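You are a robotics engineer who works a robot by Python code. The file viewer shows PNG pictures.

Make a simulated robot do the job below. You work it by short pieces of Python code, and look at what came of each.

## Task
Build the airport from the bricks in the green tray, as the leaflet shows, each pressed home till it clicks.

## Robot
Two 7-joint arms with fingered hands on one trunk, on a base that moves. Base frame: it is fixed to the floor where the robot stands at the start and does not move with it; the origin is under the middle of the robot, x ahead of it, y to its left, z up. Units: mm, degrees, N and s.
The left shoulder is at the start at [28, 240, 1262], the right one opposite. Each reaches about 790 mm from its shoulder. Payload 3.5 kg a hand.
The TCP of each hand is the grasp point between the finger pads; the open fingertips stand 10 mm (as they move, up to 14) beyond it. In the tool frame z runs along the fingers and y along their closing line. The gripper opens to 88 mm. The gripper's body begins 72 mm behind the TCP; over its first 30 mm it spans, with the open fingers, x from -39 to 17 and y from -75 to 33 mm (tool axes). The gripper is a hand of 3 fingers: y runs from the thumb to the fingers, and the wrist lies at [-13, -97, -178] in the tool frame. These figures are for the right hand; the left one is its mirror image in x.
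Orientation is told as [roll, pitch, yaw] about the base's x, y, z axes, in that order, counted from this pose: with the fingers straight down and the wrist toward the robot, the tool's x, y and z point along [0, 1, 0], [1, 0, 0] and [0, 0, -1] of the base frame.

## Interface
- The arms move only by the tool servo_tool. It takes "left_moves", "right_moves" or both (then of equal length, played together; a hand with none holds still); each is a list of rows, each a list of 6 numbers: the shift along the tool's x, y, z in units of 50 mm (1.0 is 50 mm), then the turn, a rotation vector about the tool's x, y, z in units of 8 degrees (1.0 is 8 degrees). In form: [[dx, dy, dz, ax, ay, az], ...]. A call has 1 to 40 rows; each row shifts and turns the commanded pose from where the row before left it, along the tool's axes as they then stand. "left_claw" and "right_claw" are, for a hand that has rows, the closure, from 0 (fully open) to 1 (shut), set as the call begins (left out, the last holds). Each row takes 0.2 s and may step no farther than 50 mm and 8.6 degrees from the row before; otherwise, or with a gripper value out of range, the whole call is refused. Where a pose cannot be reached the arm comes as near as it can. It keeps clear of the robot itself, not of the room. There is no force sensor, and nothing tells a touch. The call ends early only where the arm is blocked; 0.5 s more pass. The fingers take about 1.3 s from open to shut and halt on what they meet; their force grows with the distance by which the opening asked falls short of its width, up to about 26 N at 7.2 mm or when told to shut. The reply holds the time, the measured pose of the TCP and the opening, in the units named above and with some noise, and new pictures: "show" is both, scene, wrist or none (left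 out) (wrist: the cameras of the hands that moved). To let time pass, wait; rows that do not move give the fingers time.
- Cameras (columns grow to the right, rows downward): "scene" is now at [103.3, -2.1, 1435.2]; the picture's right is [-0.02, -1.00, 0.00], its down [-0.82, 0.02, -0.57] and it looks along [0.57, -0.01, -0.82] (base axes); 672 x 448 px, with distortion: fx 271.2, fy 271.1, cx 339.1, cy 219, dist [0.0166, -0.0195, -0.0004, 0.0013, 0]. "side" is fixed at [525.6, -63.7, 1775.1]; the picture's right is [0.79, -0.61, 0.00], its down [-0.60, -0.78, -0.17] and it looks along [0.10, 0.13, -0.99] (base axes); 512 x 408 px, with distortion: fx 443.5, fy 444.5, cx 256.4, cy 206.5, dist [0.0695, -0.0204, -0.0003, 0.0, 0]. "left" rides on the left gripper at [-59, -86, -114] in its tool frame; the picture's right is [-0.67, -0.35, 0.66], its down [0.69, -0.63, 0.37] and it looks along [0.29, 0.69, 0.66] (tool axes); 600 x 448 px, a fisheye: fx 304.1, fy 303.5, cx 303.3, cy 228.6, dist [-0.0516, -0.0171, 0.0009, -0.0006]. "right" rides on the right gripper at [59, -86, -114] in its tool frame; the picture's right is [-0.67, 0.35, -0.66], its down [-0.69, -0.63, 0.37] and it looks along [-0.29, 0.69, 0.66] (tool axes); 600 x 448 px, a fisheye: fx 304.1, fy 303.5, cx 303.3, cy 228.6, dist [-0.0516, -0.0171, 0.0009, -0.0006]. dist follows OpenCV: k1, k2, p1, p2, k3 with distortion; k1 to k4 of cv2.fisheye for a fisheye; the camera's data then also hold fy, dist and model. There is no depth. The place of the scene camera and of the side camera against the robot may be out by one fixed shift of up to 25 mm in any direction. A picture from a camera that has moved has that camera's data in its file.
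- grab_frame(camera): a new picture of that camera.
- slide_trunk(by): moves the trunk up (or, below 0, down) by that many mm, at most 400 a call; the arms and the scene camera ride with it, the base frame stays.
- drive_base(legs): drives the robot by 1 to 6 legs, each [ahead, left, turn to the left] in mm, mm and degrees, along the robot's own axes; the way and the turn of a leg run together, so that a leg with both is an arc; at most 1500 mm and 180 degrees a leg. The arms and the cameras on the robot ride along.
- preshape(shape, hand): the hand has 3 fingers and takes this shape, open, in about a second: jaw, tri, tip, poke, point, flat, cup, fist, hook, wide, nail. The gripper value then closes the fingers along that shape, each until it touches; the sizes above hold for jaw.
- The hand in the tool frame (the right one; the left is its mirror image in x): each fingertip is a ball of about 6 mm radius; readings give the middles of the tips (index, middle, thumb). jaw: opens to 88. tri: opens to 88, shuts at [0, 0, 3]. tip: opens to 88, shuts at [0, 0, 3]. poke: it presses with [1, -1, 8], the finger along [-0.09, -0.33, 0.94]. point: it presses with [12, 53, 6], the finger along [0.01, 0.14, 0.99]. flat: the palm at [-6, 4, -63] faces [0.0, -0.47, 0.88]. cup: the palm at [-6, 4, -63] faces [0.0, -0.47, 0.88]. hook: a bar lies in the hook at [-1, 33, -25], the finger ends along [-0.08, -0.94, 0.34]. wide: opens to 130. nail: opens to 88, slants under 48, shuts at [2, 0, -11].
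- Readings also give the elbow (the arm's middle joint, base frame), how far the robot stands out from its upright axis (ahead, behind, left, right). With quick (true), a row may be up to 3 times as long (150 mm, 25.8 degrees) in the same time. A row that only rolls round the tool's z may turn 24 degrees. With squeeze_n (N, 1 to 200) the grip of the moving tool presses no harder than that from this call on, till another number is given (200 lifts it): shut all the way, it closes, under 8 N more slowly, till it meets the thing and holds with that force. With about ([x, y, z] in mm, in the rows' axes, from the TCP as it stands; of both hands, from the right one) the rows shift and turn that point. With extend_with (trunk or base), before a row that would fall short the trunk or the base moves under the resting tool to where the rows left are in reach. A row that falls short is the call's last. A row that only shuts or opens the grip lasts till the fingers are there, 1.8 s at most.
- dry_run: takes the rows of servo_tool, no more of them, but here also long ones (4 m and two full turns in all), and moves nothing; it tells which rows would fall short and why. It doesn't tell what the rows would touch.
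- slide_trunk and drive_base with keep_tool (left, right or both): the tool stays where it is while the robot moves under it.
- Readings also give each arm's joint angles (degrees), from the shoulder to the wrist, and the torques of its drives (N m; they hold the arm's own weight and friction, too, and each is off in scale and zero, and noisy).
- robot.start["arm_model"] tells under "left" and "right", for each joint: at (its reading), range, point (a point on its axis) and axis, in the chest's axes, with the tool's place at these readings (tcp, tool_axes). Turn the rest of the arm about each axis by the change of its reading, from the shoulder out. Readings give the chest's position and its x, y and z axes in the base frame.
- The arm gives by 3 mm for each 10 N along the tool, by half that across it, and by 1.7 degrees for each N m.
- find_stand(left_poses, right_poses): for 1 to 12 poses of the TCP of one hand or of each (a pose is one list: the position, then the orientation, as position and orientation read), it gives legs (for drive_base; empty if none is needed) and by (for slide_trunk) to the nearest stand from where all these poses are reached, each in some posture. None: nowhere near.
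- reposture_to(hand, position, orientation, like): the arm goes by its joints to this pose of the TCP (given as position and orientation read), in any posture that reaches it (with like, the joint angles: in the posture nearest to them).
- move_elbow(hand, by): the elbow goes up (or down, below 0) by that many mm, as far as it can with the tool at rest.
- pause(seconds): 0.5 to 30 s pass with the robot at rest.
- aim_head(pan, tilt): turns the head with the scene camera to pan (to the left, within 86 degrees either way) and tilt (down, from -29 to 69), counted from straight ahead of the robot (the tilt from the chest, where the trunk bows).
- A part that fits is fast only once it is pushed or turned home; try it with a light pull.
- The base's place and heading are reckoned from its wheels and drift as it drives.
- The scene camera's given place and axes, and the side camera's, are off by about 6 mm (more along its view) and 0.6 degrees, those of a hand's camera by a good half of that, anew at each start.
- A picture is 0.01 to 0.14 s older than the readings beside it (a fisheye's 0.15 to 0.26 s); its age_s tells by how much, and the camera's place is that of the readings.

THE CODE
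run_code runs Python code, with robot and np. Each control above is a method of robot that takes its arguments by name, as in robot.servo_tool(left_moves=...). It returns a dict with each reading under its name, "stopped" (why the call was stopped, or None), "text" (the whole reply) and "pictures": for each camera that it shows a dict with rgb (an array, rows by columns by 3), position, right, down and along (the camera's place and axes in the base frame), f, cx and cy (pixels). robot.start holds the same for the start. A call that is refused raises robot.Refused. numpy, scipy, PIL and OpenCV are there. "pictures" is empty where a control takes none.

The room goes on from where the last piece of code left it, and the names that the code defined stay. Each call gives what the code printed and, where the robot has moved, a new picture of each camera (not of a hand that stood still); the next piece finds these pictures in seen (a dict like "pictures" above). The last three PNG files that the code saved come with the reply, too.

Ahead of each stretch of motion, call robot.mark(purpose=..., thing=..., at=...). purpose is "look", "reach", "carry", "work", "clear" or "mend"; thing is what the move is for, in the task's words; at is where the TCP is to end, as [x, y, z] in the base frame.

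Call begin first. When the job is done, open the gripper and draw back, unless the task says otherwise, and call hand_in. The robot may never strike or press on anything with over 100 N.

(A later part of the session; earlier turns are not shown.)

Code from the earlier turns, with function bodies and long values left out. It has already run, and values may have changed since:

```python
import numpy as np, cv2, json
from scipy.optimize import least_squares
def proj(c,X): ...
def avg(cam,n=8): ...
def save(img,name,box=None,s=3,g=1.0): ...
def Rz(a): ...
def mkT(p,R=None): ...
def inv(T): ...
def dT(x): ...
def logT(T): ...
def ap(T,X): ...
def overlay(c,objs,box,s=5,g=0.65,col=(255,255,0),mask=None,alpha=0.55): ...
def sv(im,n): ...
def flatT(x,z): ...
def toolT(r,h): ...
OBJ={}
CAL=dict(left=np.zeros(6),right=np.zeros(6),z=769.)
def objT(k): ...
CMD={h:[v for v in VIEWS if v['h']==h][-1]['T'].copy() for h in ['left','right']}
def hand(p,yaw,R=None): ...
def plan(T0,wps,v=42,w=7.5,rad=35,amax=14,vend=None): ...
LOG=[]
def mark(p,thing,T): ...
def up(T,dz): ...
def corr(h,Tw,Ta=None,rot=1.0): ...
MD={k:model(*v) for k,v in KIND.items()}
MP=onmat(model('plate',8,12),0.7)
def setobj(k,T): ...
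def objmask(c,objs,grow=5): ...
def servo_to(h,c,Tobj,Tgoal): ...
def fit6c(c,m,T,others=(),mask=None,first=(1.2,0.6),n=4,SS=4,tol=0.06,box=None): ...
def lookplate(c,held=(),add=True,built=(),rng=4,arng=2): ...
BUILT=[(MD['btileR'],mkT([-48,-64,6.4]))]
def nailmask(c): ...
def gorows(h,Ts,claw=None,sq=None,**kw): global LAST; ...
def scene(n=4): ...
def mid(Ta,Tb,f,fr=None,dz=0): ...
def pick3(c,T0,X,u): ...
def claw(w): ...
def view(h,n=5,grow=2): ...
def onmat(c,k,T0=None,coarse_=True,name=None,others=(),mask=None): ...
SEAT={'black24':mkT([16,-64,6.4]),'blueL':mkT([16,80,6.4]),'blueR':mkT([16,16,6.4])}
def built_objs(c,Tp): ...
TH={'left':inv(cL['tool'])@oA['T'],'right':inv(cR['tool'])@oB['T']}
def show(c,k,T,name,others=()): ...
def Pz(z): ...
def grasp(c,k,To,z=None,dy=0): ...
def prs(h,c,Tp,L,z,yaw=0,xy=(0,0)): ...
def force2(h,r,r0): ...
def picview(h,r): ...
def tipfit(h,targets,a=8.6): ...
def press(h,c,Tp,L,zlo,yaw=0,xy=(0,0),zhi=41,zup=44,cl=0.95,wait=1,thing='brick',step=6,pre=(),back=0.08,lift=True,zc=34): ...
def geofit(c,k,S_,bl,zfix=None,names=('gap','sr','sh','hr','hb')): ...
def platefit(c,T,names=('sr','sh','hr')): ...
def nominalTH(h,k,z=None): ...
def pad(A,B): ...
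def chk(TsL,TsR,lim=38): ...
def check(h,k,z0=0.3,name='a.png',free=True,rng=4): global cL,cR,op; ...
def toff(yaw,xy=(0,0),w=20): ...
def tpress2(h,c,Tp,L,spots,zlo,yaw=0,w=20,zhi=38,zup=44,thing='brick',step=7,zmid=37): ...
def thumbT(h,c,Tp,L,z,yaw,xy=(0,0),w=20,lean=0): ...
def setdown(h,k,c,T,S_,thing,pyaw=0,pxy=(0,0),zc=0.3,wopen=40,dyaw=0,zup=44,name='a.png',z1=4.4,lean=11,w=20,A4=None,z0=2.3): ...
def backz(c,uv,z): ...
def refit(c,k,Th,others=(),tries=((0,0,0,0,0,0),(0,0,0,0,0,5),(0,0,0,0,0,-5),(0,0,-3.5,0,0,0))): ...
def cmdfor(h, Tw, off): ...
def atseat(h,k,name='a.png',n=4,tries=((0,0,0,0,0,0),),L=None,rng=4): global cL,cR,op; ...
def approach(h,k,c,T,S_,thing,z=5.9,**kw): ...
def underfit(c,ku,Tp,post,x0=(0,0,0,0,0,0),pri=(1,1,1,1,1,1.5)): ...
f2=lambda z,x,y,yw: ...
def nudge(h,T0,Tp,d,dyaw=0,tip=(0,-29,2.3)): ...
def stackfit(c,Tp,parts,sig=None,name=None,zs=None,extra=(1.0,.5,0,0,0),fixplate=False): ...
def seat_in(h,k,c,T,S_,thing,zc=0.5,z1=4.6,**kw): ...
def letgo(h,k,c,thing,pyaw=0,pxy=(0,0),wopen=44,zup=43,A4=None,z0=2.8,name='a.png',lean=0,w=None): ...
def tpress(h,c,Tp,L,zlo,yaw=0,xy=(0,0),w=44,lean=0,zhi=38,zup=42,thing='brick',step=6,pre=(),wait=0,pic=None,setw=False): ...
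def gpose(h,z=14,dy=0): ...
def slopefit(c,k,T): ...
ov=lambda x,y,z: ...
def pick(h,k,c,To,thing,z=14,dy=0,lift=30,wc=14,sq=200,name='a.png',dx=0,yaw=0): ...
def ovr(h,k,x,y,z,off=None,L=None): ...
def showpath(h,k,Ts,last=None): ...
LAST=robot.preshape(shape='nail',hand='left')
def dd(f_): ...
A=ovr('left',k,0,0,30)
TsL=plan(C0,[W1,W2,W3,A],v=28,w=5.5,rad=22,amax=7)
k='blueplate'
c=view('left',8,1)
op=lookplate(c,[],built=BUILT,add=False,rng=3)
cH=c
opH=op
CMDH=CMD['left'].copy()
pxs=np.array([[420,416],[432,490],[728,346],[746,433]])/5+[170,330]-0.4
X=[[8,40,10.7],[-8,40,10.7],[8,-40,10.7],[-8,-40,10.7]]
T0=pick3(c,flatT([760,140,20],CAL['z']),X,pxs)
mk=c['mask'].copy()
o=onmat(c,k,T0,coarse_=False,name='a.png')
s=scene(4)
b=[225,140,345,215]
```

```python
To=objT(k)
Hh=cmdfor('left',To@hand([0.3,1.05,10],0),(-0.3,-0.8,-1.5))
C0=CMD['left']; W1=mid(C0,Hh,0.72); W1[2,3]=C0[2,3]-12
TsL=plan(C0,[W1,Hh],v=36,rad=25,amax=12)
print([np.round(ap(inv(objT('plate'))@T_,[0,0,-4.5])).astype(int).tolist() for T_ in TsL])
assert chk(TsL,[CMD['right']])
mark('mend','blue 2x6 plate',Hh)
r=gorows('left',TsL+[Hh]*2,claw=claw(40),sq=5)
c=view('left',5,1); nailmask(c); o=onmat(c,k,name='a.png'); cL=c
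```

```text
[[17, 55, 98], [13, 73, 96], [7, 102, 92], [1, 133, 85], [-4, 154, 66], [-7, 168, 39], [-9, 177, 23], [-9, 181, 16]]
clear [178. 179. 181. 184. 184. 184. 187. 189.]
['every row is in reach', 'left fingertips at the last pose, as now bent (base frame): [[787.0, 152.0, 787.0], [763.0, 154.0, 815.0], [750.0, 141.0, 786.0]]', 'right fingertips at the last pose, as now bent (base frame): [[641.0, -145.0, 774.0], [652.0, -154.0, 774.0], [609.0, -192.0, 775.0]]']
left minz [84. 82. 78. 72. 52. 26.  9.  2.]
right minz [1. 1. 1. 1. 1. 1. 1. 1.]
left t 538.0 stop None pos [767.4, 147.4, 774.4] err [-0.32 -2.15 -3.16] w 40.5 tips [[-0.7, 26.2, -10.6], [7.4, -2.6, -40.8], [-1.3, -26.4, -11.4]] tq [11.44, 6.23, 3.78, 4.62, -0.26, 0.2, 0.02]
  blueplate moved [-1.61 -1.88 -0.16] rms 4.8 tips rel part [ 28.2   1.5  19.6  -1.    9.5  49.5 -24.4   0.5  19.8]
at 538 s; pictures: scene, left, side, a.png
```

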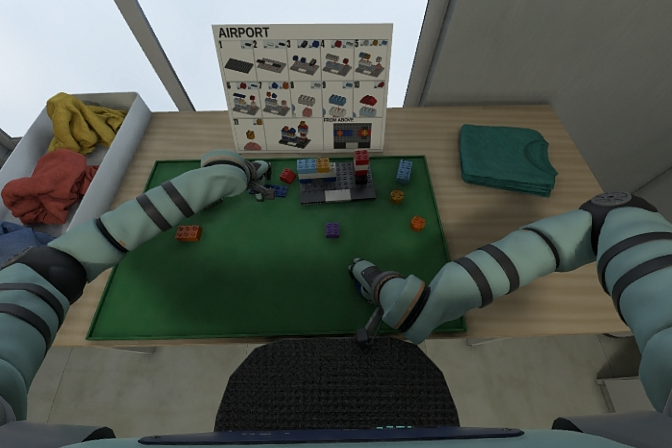

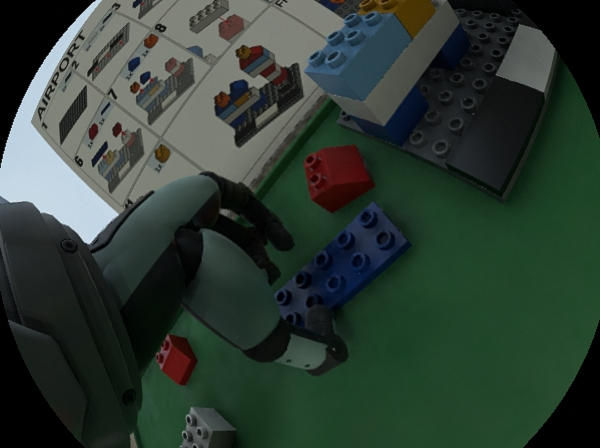

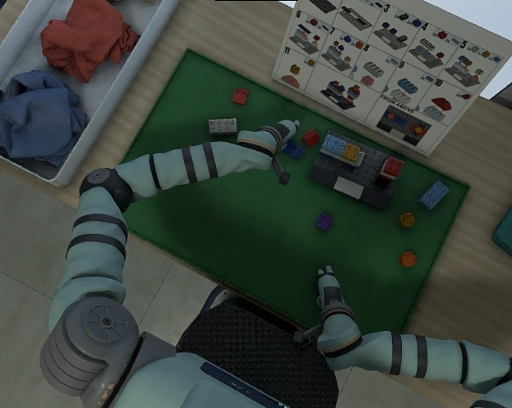

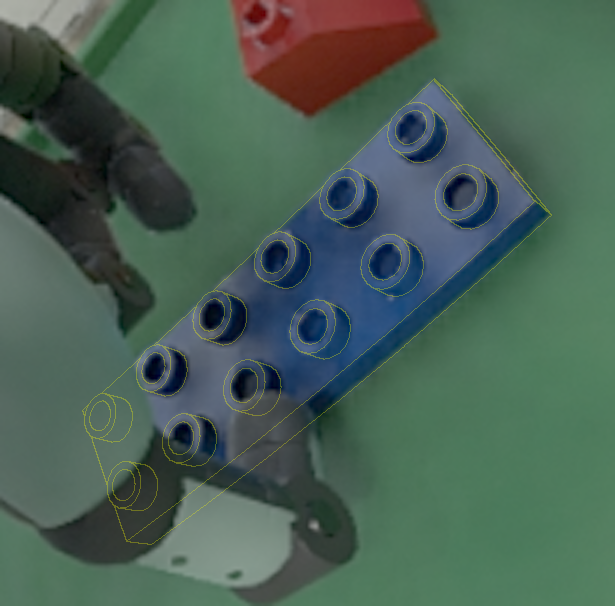

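```python
To=o['T']; setobj(k,To)
Gt=corr('left',To@hand([0.0,1.0,-4.9-1.2],0),Ta=c['tool']); mark('mend','blue 2x6 plate',Gt)
r0=LAST
r=gorows('left',plan(CMD['left'],[up(Gt,7),Gt],rad=3,amax=6,v=8)+[Gt])
print(force2('left',r,r0)[0].round(1))
c=view('left',5,1); nailmask(c); o=onmat(c,k,name='a.png',coarse_=False); cL=c
```

```text
left t 538.9 stop None pos [765.5, 148.0, 762.0] err [-0.5   0.03 -0.75] w 40.5 tips [[-0.7, 26.2, -10.6], [7.4, -2.6, -40.8], [-1.1, -25.9, -13.0]] tq [9.87, 6.19, 2.91, 3.74, -0.11, 0.28, -0.03]
[-1.6  0.9  4.3]
  blueplate moved [-0.91  0.1   0.34] rms 6.2 tips rel part [ 27.8   1.2   6.1  -1.1   9.3  36.3 -24.3   1.2   8.3]
at 539 s; pictures: scene, left, side, a.png
```

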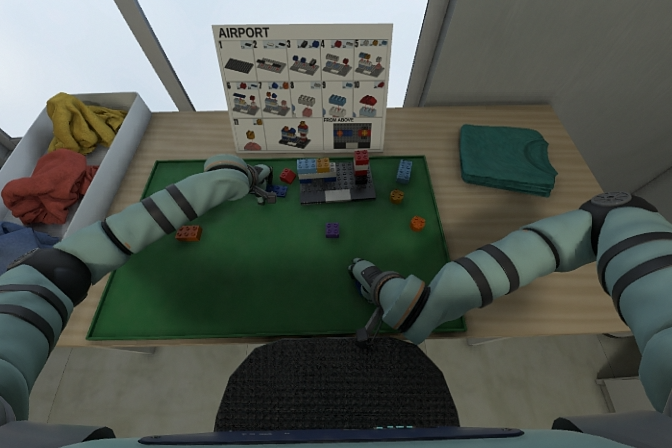

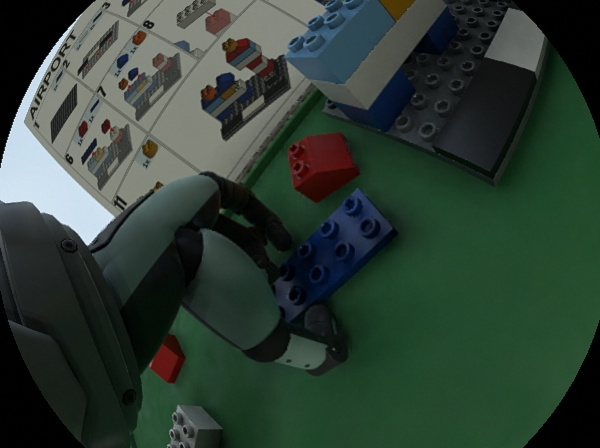

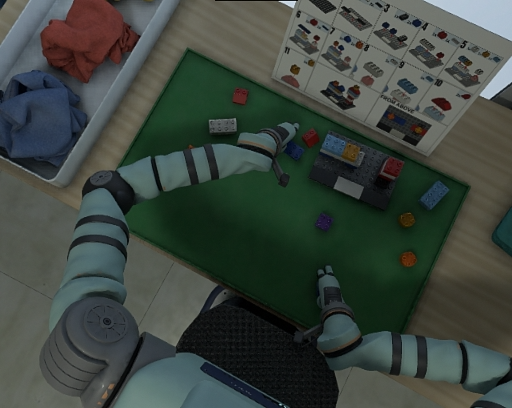

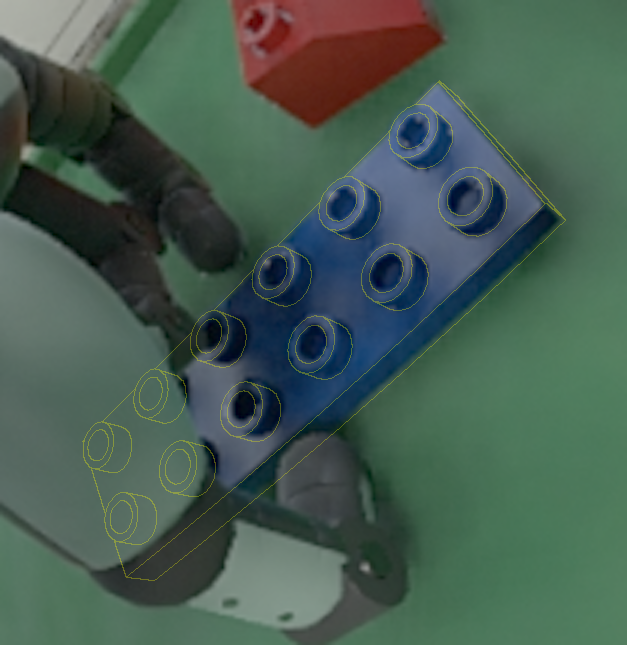

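```python
c=view('left',10,1); nailmask(c)
o6=fit6c(c,MD[k],o['T'],first=(0.8,)); print(logT(inv(o['T'])@o6['T']),o6['rms'])
print(ap(inv(o6['T'])@c['tool'],LAST['left_fingertips']).round(1), logT(inv(o6['T'])@c['tool']@inv(hand([0,0,0],0))))
tp=np.array(LAST['left_fingertips'])
P=ap(c['tool'],tp[[0,2]]); uv=proj(c,P); print(uv)
from PIL import Image, ImageDraw
box=(255,205,375,365); s_=7
im=Image.fromarray((255*(np.clip(c['rgb'][box[1]:box[3],box[0]:box[2]],0,255)/255)**0.5).astype(np.uint8)).resize(((box[2]-box[0])*s_,(box[3]-box[1])*s_),Image.BICUBIC)
d=ImageDraw.Draw(im)
for p_,u_ in zip(P,uv):
    rr=6.3*c['f']/np.linalg.norm(p_-c['position'])*s_; x_,y_=(u_+0.5-box[:2])*s_; d.ellipse([x_-rr,y_-rr,x_+rr,y_+rr],outline=(255,255,0))
im.save('a.png')
```

```text
[ 2.37  0.69 -2.7  -0.08 -0.56 -0.24] 4.415970994048488
[[ 25.5   0.6   8.6]
 [ -3.1   8.6  39. ]
 [-26.6   0.4  11.3]] [-0.75  1.46 -1.86  0.39  0.35 -0.17]
[[283.94 239.58]
 [318.59 315.88]]
at 539 s; pictures: a.png
```

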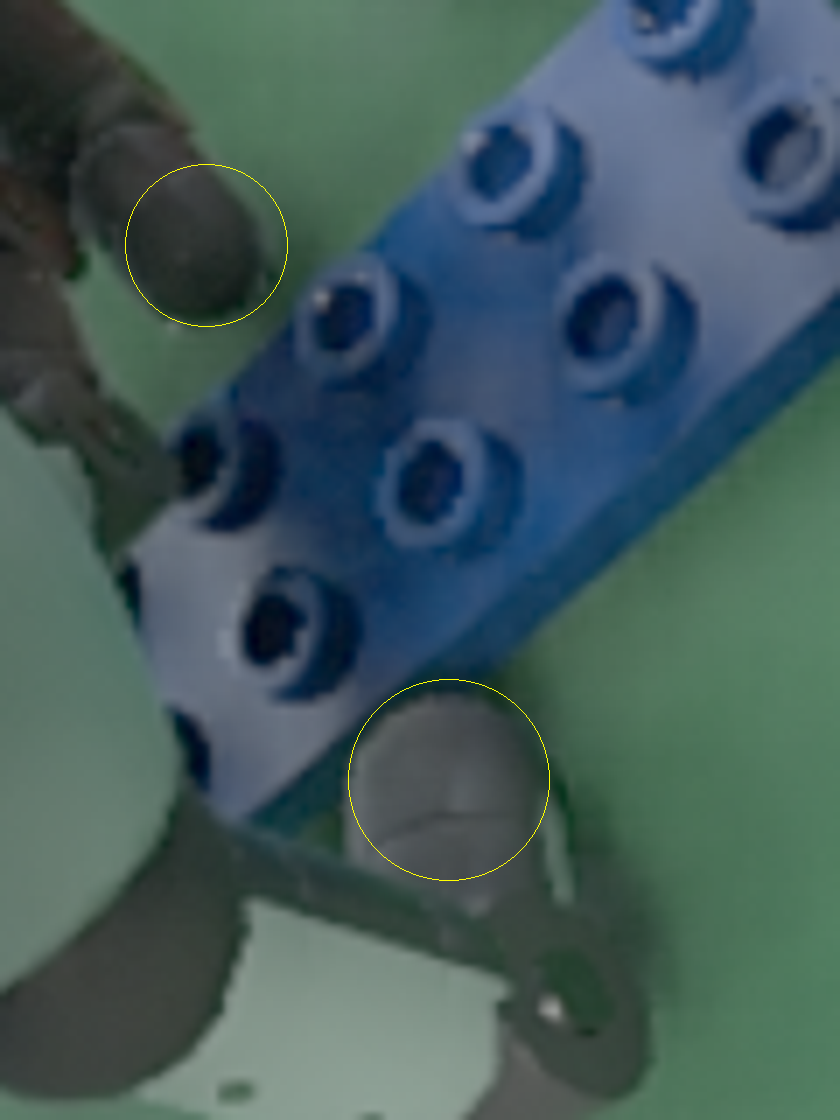

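```python
Tp0=objT('plate').copy(); keep=OBJ['plate'].copy()
oo=stackfit(c,Tp0,[],name='a.png') if False else None
mk=c['mask']&objmask(c,[(m_,Tp0@L_) for m_,L_ in BUILT],6)
o_=fit6c(c,MP,Tp0,mask=mk,first=(1.0,0.5),SS=3); print('baseplate',logT(inv(Tp0)@o_['T']),o_['rms'])
o_=fit6c(c,MD['slopeB'],objT('slopeB'),first=(1.5,0.8)); print('slopeB',logT(inv(objT('slopeB'))@o_['T']),o_['rms'])
sv(overlay(c,[(MD[k],o6['T'])],box,7,alpha=.35,g=0.5),'a.png')
box2=(330,180,410,270)
a=overlay(c,[(MD[k],o6['T'])],box2,8,alpha=.35,g=0.5); b=overlay(c,[(MD[k],o['T'])],box2,8,alpha=.35,g=0.5)
sv(np.hstack([np.array(a),np.array(b)]),'b.png')
```

```text
baseplate [-1.08  1.63  2.    0.5  -0.44  0.72] 7.005914148261273
slopeB [ 1.12  1.24 -3.99  0.38 -1.09 -1.87] 3.485287996112653
at 539 s; pictures: a.png, b.png
```

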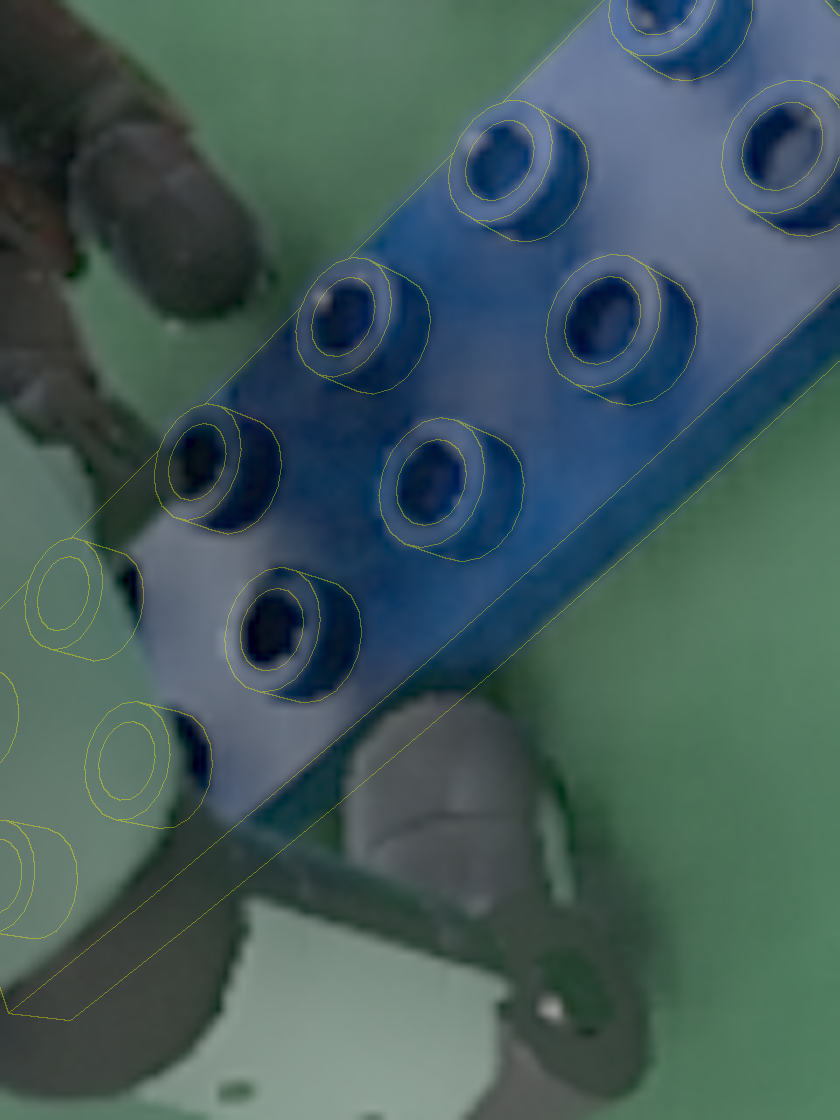

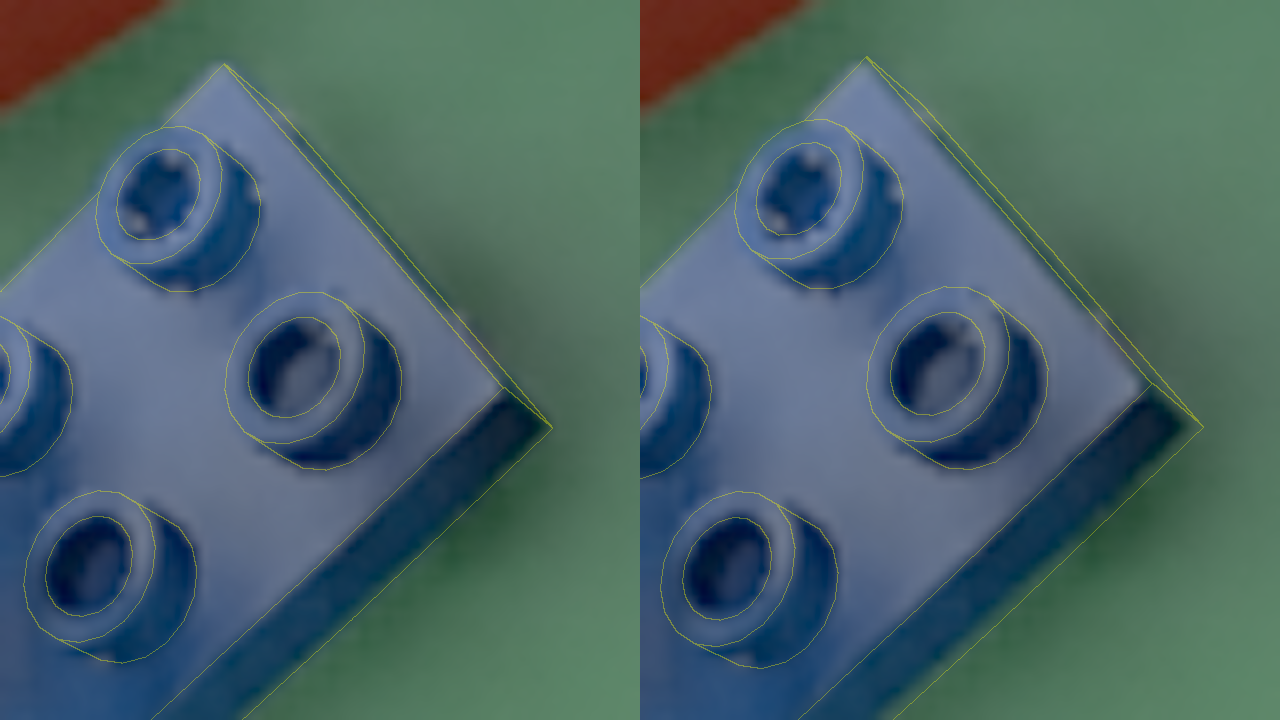

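```python
d_=To[:3,:3]@np.array([0.3,-0.5,0]); G2=CMD['left'].copy(); G2[:3,3]+=d_+[0,0,-0.4]
mark('mend','blue 2x6 plate',G2)
r=gorows('left',[G2]*5,claw=claw(27),sq=5)
print(force2('left',r,r0)[0].round(1))
c=view('left',8,1); nailmask(c); o=onmat(c,k,coarse_=False); cL=c
o6=fit6c(c,MD[k],o['T'],first=(0.8,)); print(logT(inv(o['T'])@o6['T']),o6['rms'])
print(ap(inv(o6['T'])@c['tool'],LAST['left_fingertips']).round(1), logT(inv(o6['T'])@c['tool']@inv(hand([0,0,0],0))))
sv(overlay(c,[(MD[k],o6['T'])],box,6,alpha=.2,g=0.5),'a.png')
```

```text
left t 540.4 stop None pos [766.8, 148.1, 760.6] err [ 0.38  0.52 -1.75] w 28.4 tips [[-1.7, 19.2, -10.7], [7.0, -3.0, -45.3], [-1.4, -20.9, -12.6]] tq [10.25, 6.43, 2.8, 3.64, -0.02, -0.01, -0.04]
[ 0.3 -0.4  3. ]
  blueplate moved [ 0.04  1.26 -0.75] rms 4.5 tips rel part [ 20.4  -0.2   5.   -2.    8.2  39.5 -19.7  -0.3   6.8]
[ 0.16 -0.   -0.09 -0.02 -0.36 -0.03] 4.254982209708394
[[ 20.2  -0.1   4.9]
 [ -1.9   8.1  39.6]
 [-19.9  -0.4   7. ]] [ 0.98  1.35 -5.7   0.21  0.2   0.71]
at 540 s; pictures: scene, left, side, a.png
```

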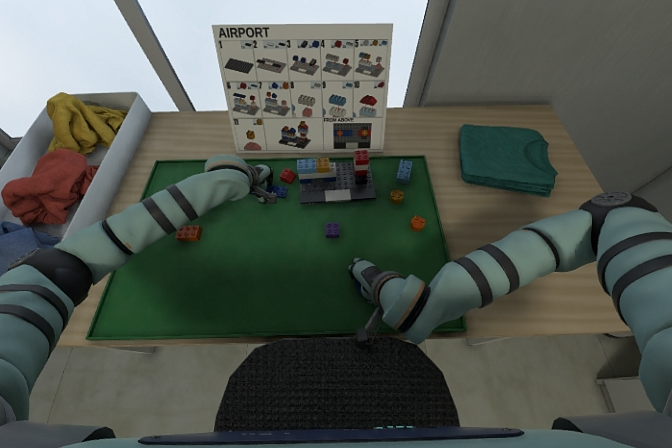

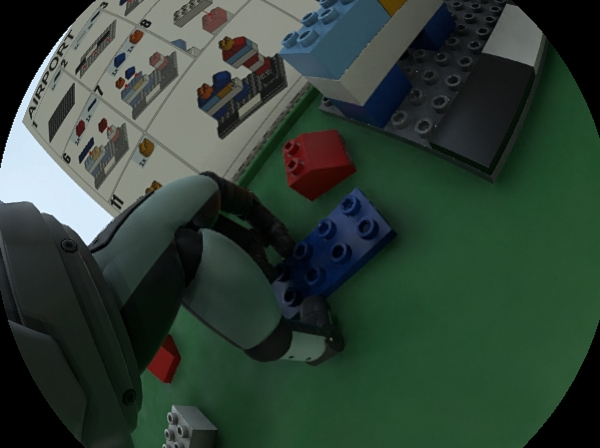

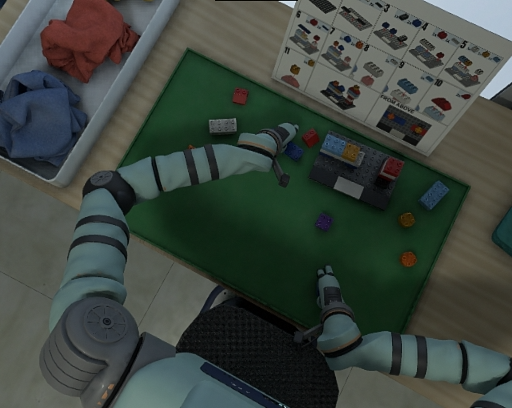

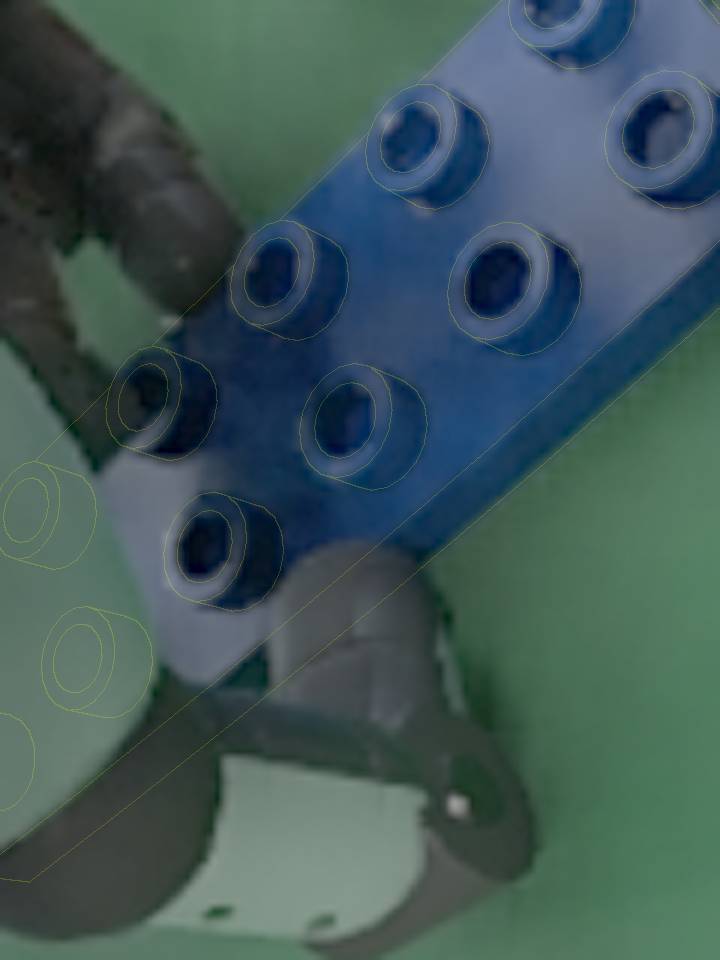

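```python
TH['left']=inv(c['tool'])@o6['T']; TH0=TH['left'].copy(); setobj(k,o6['T'])
G2=CMD['left'].copy(); mark('carry','blue 2x6 plate',up(G2,16))
r=gorows('left',[up(G2,3),up(G2,10),up(G2,16)],claw=claw(23.5),sq=1.5)
c=view('left',3,1); nailmask(c)
T=refit(c,k,TH0,tries=((0,0,0,0,0,0),(0,0,-3,0,0,0),(0,0,-9,0,0,0))); show(c,k,T,'a.png'); print(logT(inv(objT(k))@T))
```

```text
left t 541.5 stop None pos [767.0, 146.9, 776.2] err [ 0.58 -0.68 -2.15] w 26.9 tips [[-1.1, 19.1, -10.3], [7.0, -2.7, -43.7], [-1.4, -20.9, -12.6]] tq [11.91, 7.12, 3.8, 4.38, -0.21, 0.24, -0.01]
 refit [-0.12  0.59 -5.46  6.1   1.23  0.35] [np.float64(10.0), np.float64(9.4), np.float64(4.6)] tips [ 20.    0.8  10.4  -2.4  12.2  42.4 -20.    0.5  12. ]
[ 0.45 -0.32  9.53  6.09  0.94  0.36]
at 542 s; pictures: scene, left, side, a.png
```

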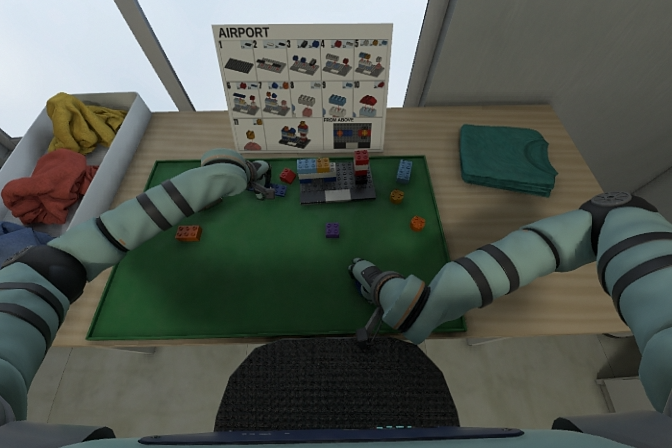

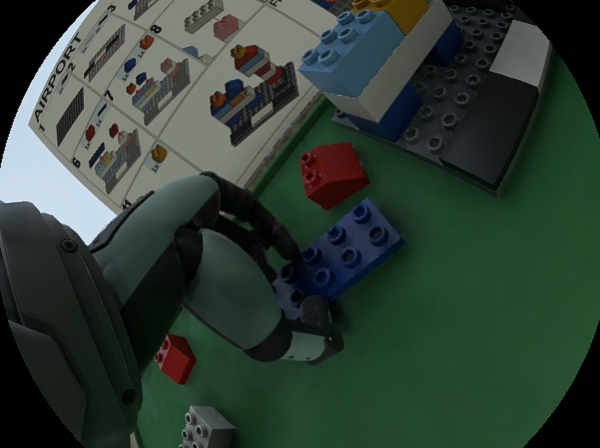

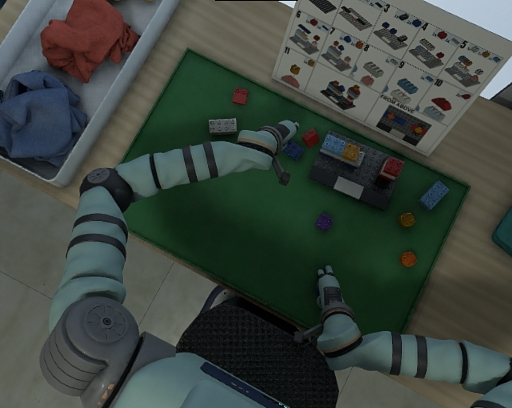

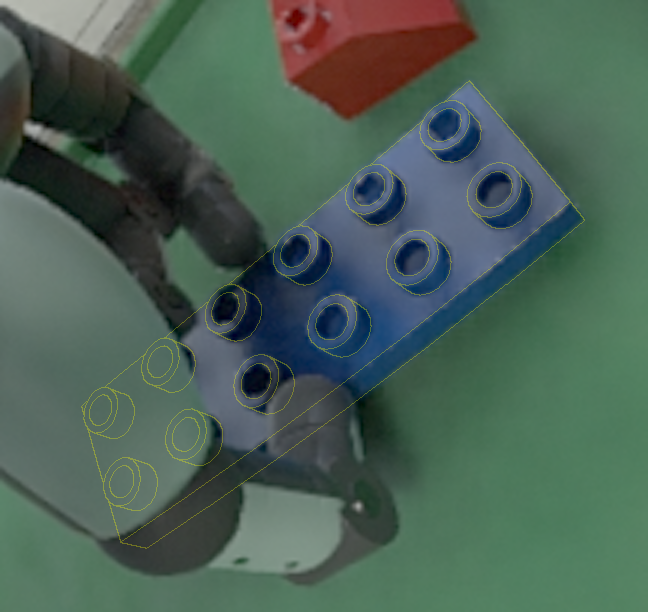

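```python
Tlev=mkT(T[:3,3],Rz(logT(T)[5])); TH['left']=inv(c['tool'])@Tlev
Tw=opH['T']@SEAT[k]@mkT([0,-0.5,13])@inv(TH['left'])
dR=CMDH[:3,:3]@cH['tool'][:3,:3].T; A=mkT(Tw[:3,3]+CMDH[:3,3]-cH['tool'][:3,3],dR@Tw[:3,:3])
C0=CMD['left']; W1=mid(C0,A,0.12); W1[2,3]=A[2,3]+15; W2=mid(C0,A,0.85); W2[2,3]=A[2,3]+11
TsL=plan(C0,[W1,W2,A],v=36,rad=14,amax=14,vend=11); showpath('left',k,TsL)
assert chk(TsL,[CMD['right']])
mark('carry','blue 2x6 plate',A)
r=gorows('left',TsL+[A])
c=view('left',4,1); nailmask(c)
save(c['rgb'],'a.png',(200,130,470,400),3,0.7)
```

```text
[[-12, 177, 21], [-11, 173, 41], [-10, 168, 72], [-7, 154, 93], [-1, 124, 92], [6, 93, 91], [11, 68, 88], [14, 54, 82], [15, 48, 79]]
clear [187. 188. 194. 196. 186. 182. 177. 173. 171.]
['every row is in reach', 'left fingertips at the last pose, as now bent (base frame): [[869.0, 53.0, 853.0], [846.0, 49.0, 887.0], [834.0, 33.0, 855.0]]', 'right fingertips at the last pose, as now bent (base frame): [[641.0, -145.0, 774.0], [652.0, -154.0, 774.0], [609.0, -192.0, 775.0]]']
left minz [11. 31. 62. 83. 82. 81. 78. 72. 69.]
right minz [1. 1. 1. 1. 1. 1. 1. 1. 1.]
left t 543.9 stop None pos [851.9, 44.5, 842.3] err [-1.1  -1.26 -2.5 ] w 26.4 tips [[-0.7, 19.1, -11.3], [7.0, -2.8, -42.8], [-1.3, -20.4, -11.1]] tq [13.39, 2.36, 3.22, 4.44, -0.34, 0.36, 0.02]
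at 544 s; pictures: scene, left, side, a.png
```

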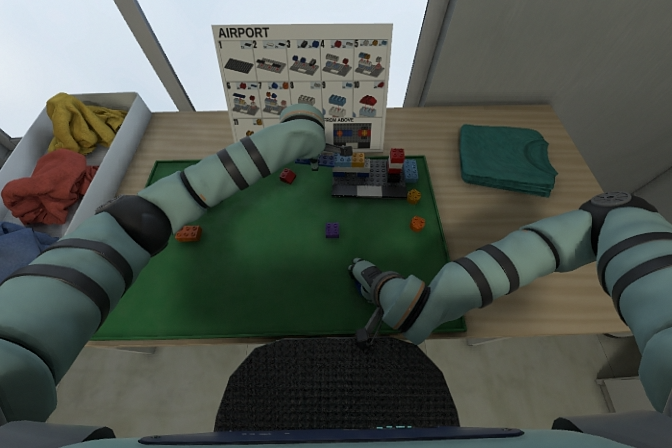

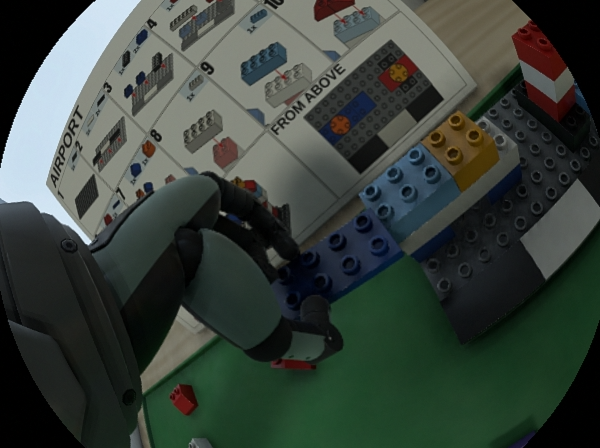

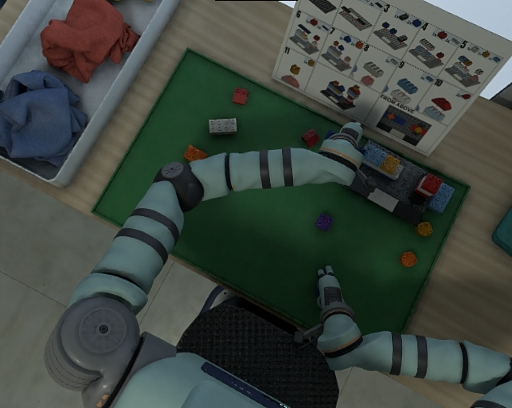

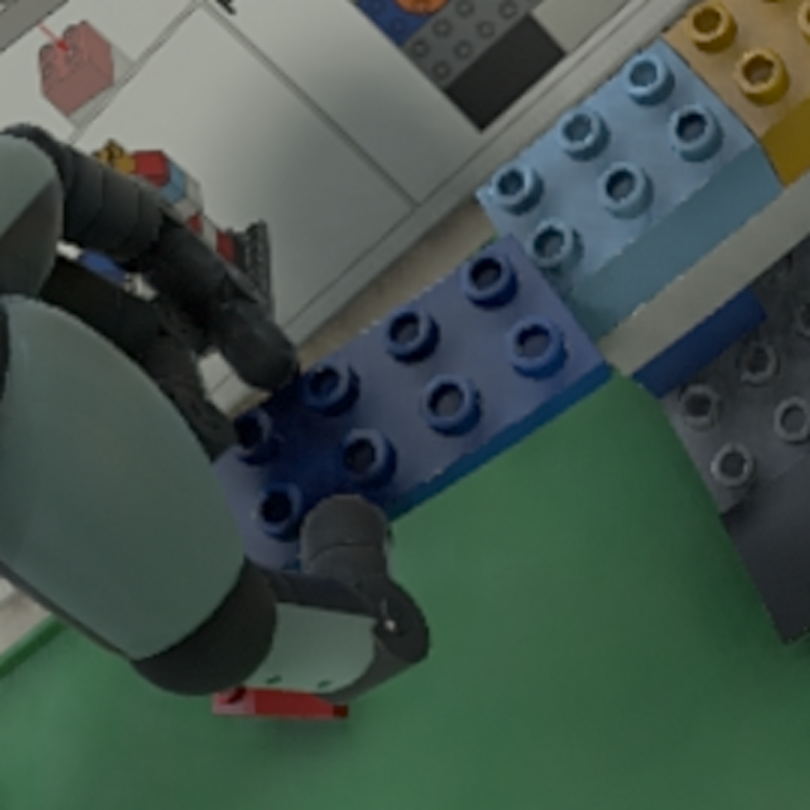

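```python
c=view('left',8,1); nailmask(c)
Told=objT('plate').copy()
uv=np.array([[516,187],[553,243],[648,77],[693,131]])/3+[200,130]-0.33
X=np.array([[24,88,68.3],[8,88,68.3],[24,56,68.3],[8,56,68.3]])
Tn=pick3(c,Told@mkT([0,-90,0]),X,uv); setobj('plate',Tn)
Tb=refit(c,k,TH['left'],tries=((0,0,0,0,0,0),(0,0,0,10,0,0),(0,0,0,20,0,0),(0,0,-2,15,0,0)))
op=lookplate(c,[(MD[k],Tb)],built=BUILT,add=False,rng=4)
if op['rms']<6.5: setobj('plate',op['T'])
print('plate',OBJ['plate'],'blue rel seat',logT(inv(op['T']@SEAT[k])@Tb))
print('low end',ap(inv(op['T'])@Tb,np.array([[0,-47.6,0],[0,-47.6,6.4],[0,47.6,0]])))
sv(overlay(c,built_objs(c,op['T'])+[(MD[k],Tb)],(250,0,600,360),3,alpha=.3,g=0.6),'a.png')
s=scene(6); save(s['rgb'],'b.png',(290,130,450,240),6,0.8)
sdd=avg('side',6); save(sdd['rgb'],'c.png',(330,120,490,280),6,0.8)
```

```text
pick [ 3.9   1.62 -7.14] [-0.6 -0.5 -0.3  1.  -0.1 -0.4  0.8 -0.3]
 refit [ 1.48  1.42 -2.65 26.07 -1.32  5.98] [np.float64(11.1), np.float64(11.0), np.float64(10.9), np.float64(11.0)] tips [ 19.1   2.9  12.9  -0.6  25.6  37.9 -20.3   6.2  13. ]
 plate search [1.5 0.  0. ] [909.27 -79.96 765.67   0.01  -0.23  21.65] rms 4.04
plate [909.27 -79.96  21.65] blue rel seat [-21.92  88.85   9.86  25.81   0.3   12.61]
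low end [[  4.07  95.11  53.28]
 [  4.41  92.35  59.05]
 [-15.91 178.6   94.44]]
at 544 s; pictures: a.png, b.png, c.png
```

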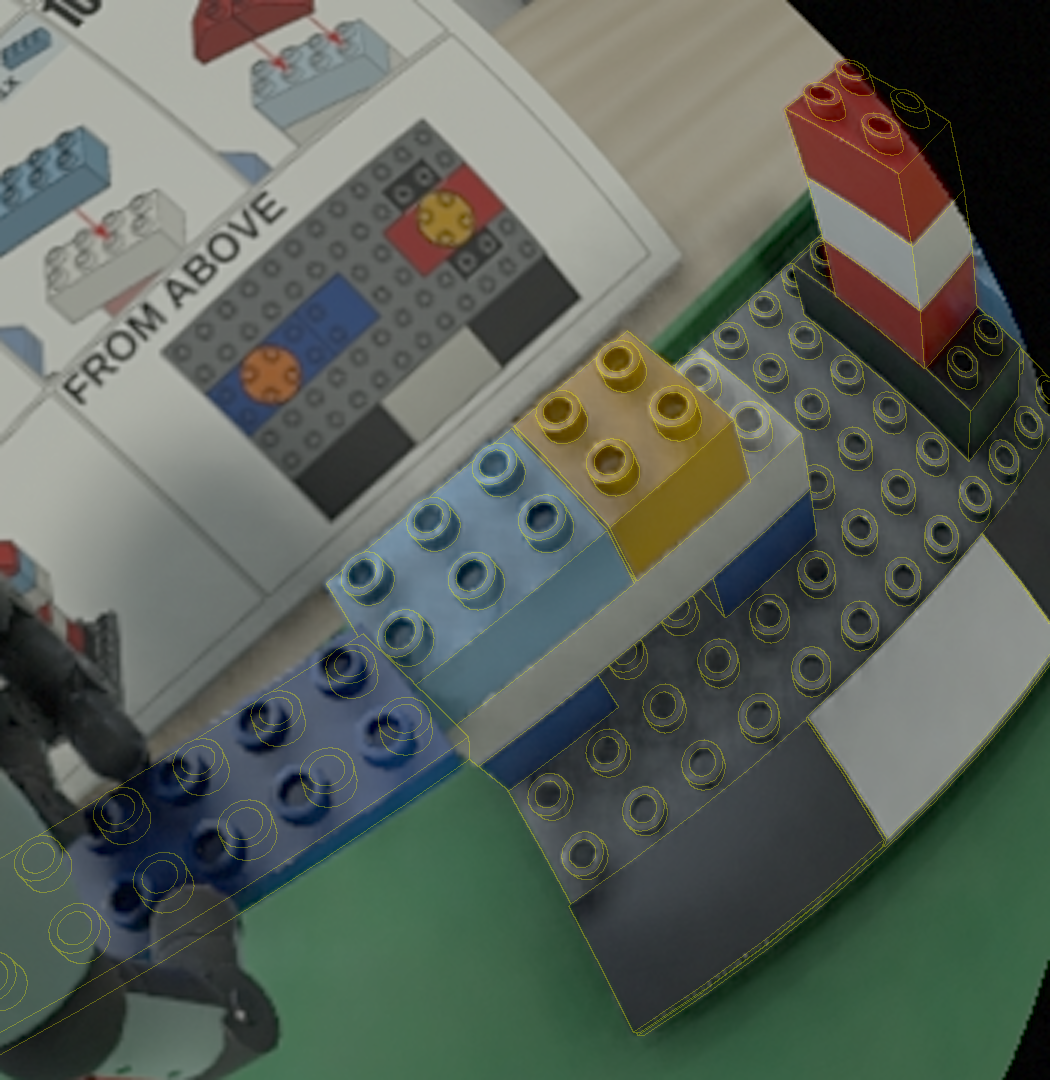

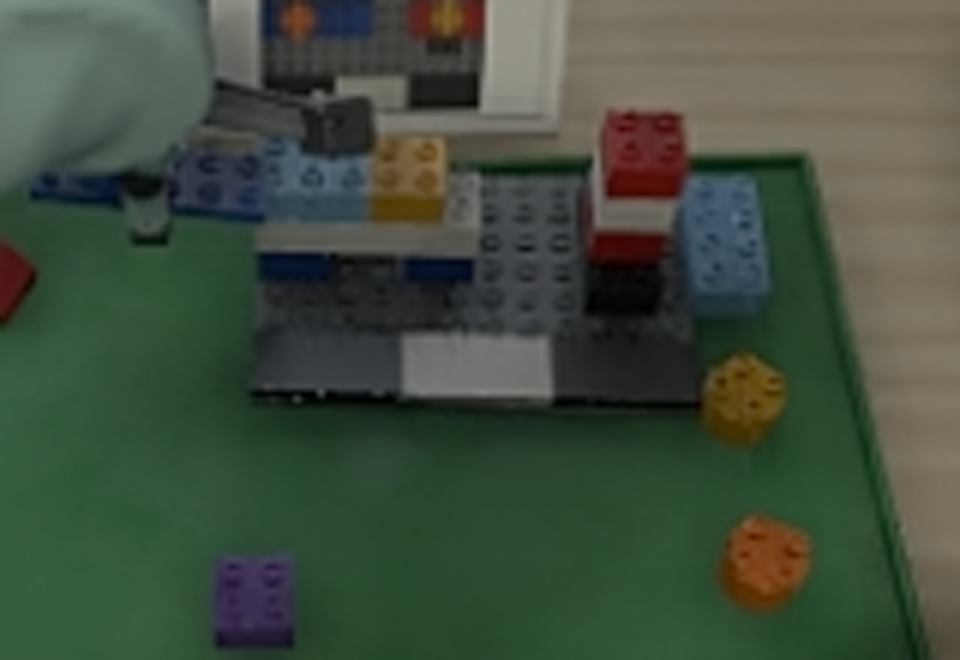

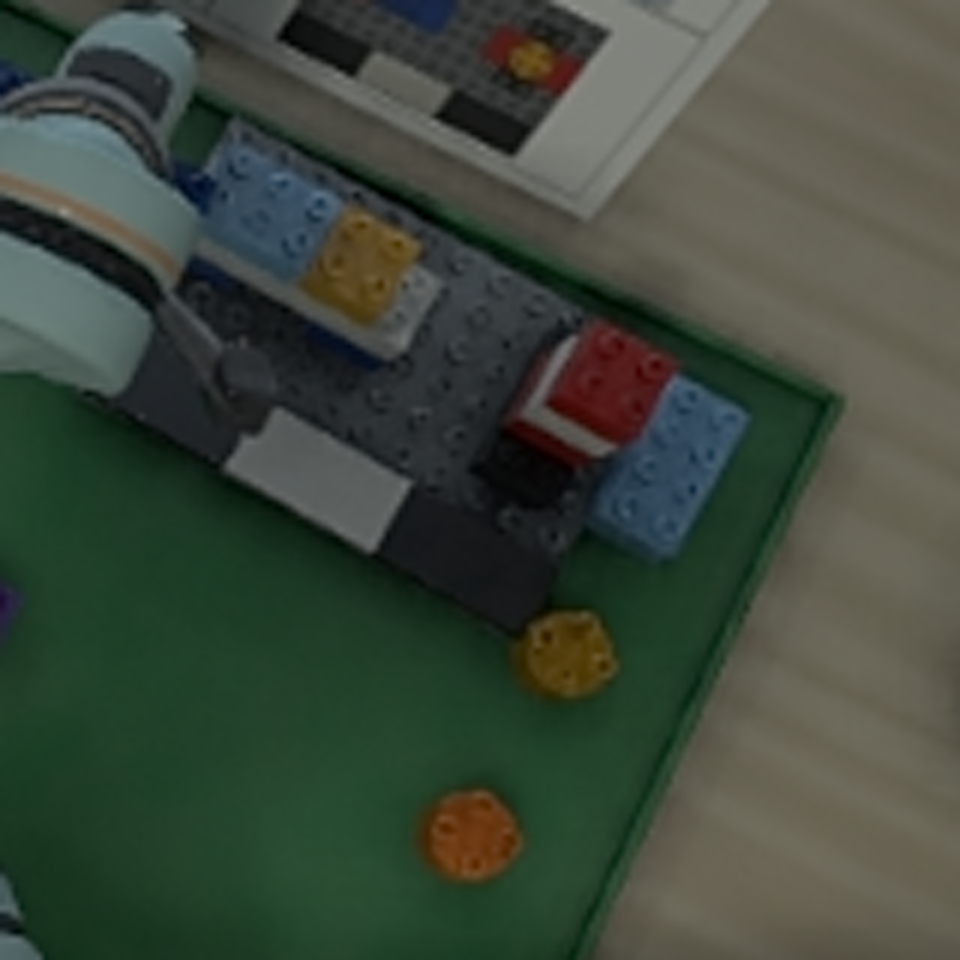

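```python
uv=np.array([[343,668],[262,720],[183,772],[112,825],[388,737],[300,793],[215,850],[128,905]])/3+[250,0]-0.33
X=np.array([[x_,y_,10.7] for x_ in (8,-8) for y_ in (-40,-24,-8,8)])
sres=least_squares(lambda x:(proj(c,ap(Tb@dT(x),X))-uv).ravel(),np.zeros(6)); Tb=Tb@dT(sres.x); print(sres.x,sres.fun.round(1))
bl=built_objs(c,op['T'])
Tb=refit(c,k,inv(c['tool'])@Tb,others=bl,tries=((0,0,0,0,0,0),))
print('blue rel seat',logT(inv(op['T']@SEAT[k])@Tb)); print('rel nominal hold',logT(inv(c['tool']@TH['left'])@Tb))
print('low end',ap(inv(op['T'])@Tb,np.array([[0,-47.6,0],[0,-47.6,6.4],[0,47.6,0]])))
sv(overlay(c,bl+[(MD[k],Tb)],(250,170,450,340),5,alpha=.3,g=0.6),'a.png'); cL=c
```

```text
[ -2.75   1.87   1.5  -16.48   2.23 -10.68] [ 0.5 -0.9  0.3  0.5  0.2  1.1 -1.3  0.1 -0.2 -0.3 -0.3  0.7 -0.6  0.1  1.3 -1.3]
 refit [ 1.99  1.53  0.07  3.72 -3.25  2.62] [np.float64(5.0)] tips [ 19.8  -0.1  11.5  -1.9  13.7  41.  -19.6  -2.2  12.4]
blue rel seat [-22.99  90.86  12.12  12.87  -0.34   4.8 ]
rel nominal hold [ 0.65  3.52 -0.38 13.16 -1.17 -1.92]
low end [[ -3.01  92.62  65.54]
 [ -2.98  91.19  71.78]
 [-10.97 185.09  86.7 ]]
at 544 s; pictures: a.png
```

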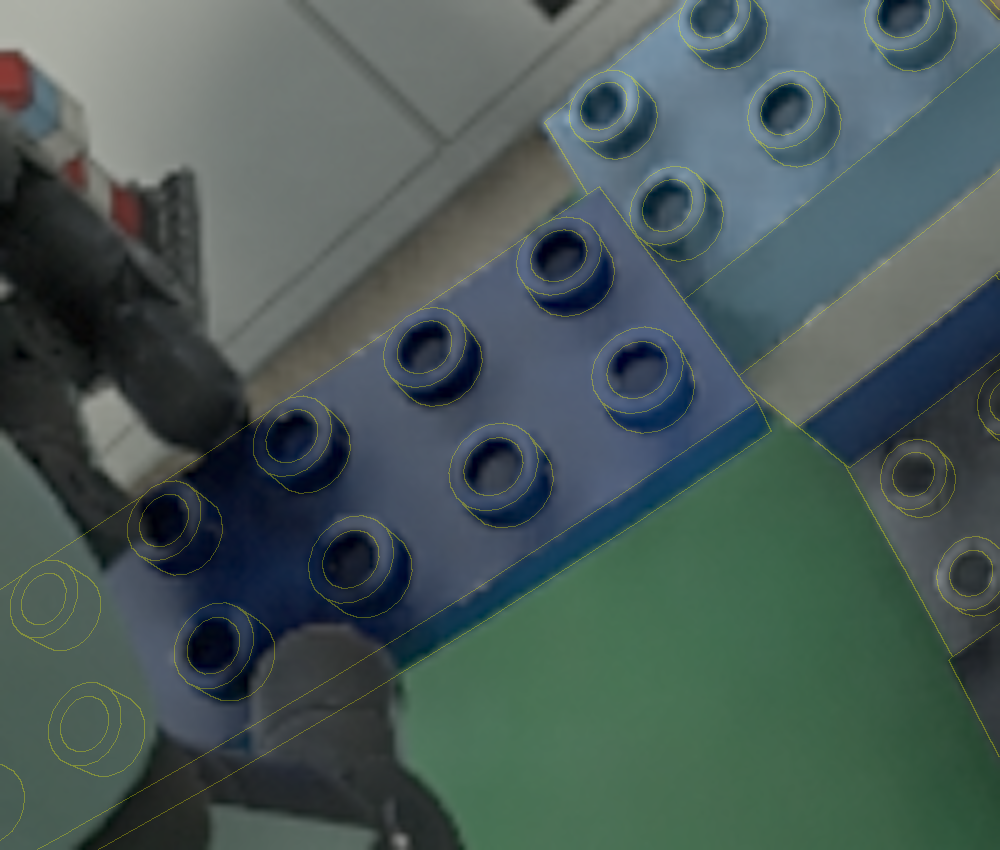

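```python
piv=ap(c['tool'],np.array([-1.0,-0.6,-11.2]))
Rl=Rz(logT(Tb)[5]); pl_=ap(inv(Tb),piv); print('pivot in part',pl_)
Tlev=mkT(piv-Rl@pl_,Rl); TH['left']=inv(c['tool'])@Tlev
S_=op['T']@SEAT[k]
A=servo_to('left',c,Tlev,S_@mkT([0,0,36])); C0=CMD['left']
W1=up(C0,30); W1[:3,3]+=op['T'][:3,:3]@np.array([4,3,0]); W2=mid(C0,A,0.1); W2[2,3]=C0[2,3]+42; W3=mid(C0,A,0.7); W3[2,3]=C0[2,3]+36
TsL=plan(C0,[W1,W2,W3,A],v=30,rad=6,amax=13,vend=11); showpath('left',k,TsL)
print(chk(TsL,[CMD['right']]))
```

```text
pivot in part [ 0.16 -1.12 11.92]
[[-6, 138, 86], [-3, 140, 105], [-3, 122, 119], [4, 96, 116], [11, 71, 112], [15, 56, 105], [16, 49, 103]]
clear [176. 188. 190. 188. 188. 187. 187.]
['every row is in reach', 'left fingertips at the last pose, as now bent (base frame): [[923.0, -23.0, 879.0], [900.0, -24.0, 911.0], [887.0, -39.0, 879.0]]', 'right fingertips at the last pose, as now bent (base frame): [[641.0, -145.0, 774.0], [652.0, -154.0, 774.0], [609.0, -192.0, 775.0]]']
left minz [ 77.  97. 110. 107. 103.  97.  94.]
right minz [1. 1. 1. 1. 1. 1. 1.]
True
at 544 s; pictures: scene, side
```

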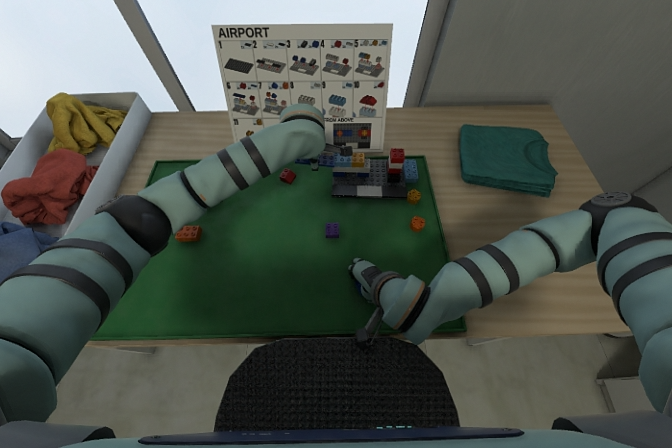

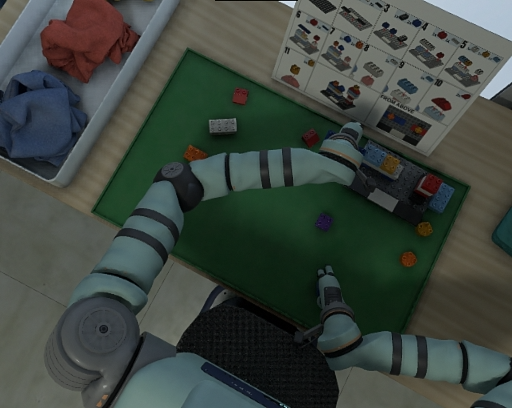

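```python
A=servo_to('left',c,Tlev,S_@mkT([0,0,44]))
W1=up(C0,34); W1[:3,3]+=op['T'][:3,:3]@np.array([4,4,0]); W2=mid(C0,A,0.08); W2[2,3]=C0[2,3]+46; W3=mid(C0,A,0.8); W3[2,3]=C0[2,3]+42
TsL=plan(C0,[W1,W2,W3,A],v=27,rad=6,amax=13,vend=11); showpath('left',k,TsL)
mark('carry','blue 2x6 plate',A)
r=gorows('left',TsL+[A])
c=view('left',6,1); nailmask(c)
save(c['rgb'],'a.png',(200,130,470,400),4,0.7)
```

```text
[[-6, 139, 87], [-3, 141, 108], [-3, 124, 124], [3, 98, 122], [10, 73, 120], [14, 56, 114], [16, 49, 111]]
left t 545.8 stop None pos [906.7, -29.8, 876.8] err [-0.11 -1.94 -0.58] w 26.4 tips [[-0.7, 19.1, -11.3], [7.0, -2.8, -42.8], [-1.3, -20.4, -11.1]] tq [14.14, 2.44, 3.08, 4.81, -0.36, 0.2, 0.0]
at 546 s; pictures: scene, left, side, a.png
```

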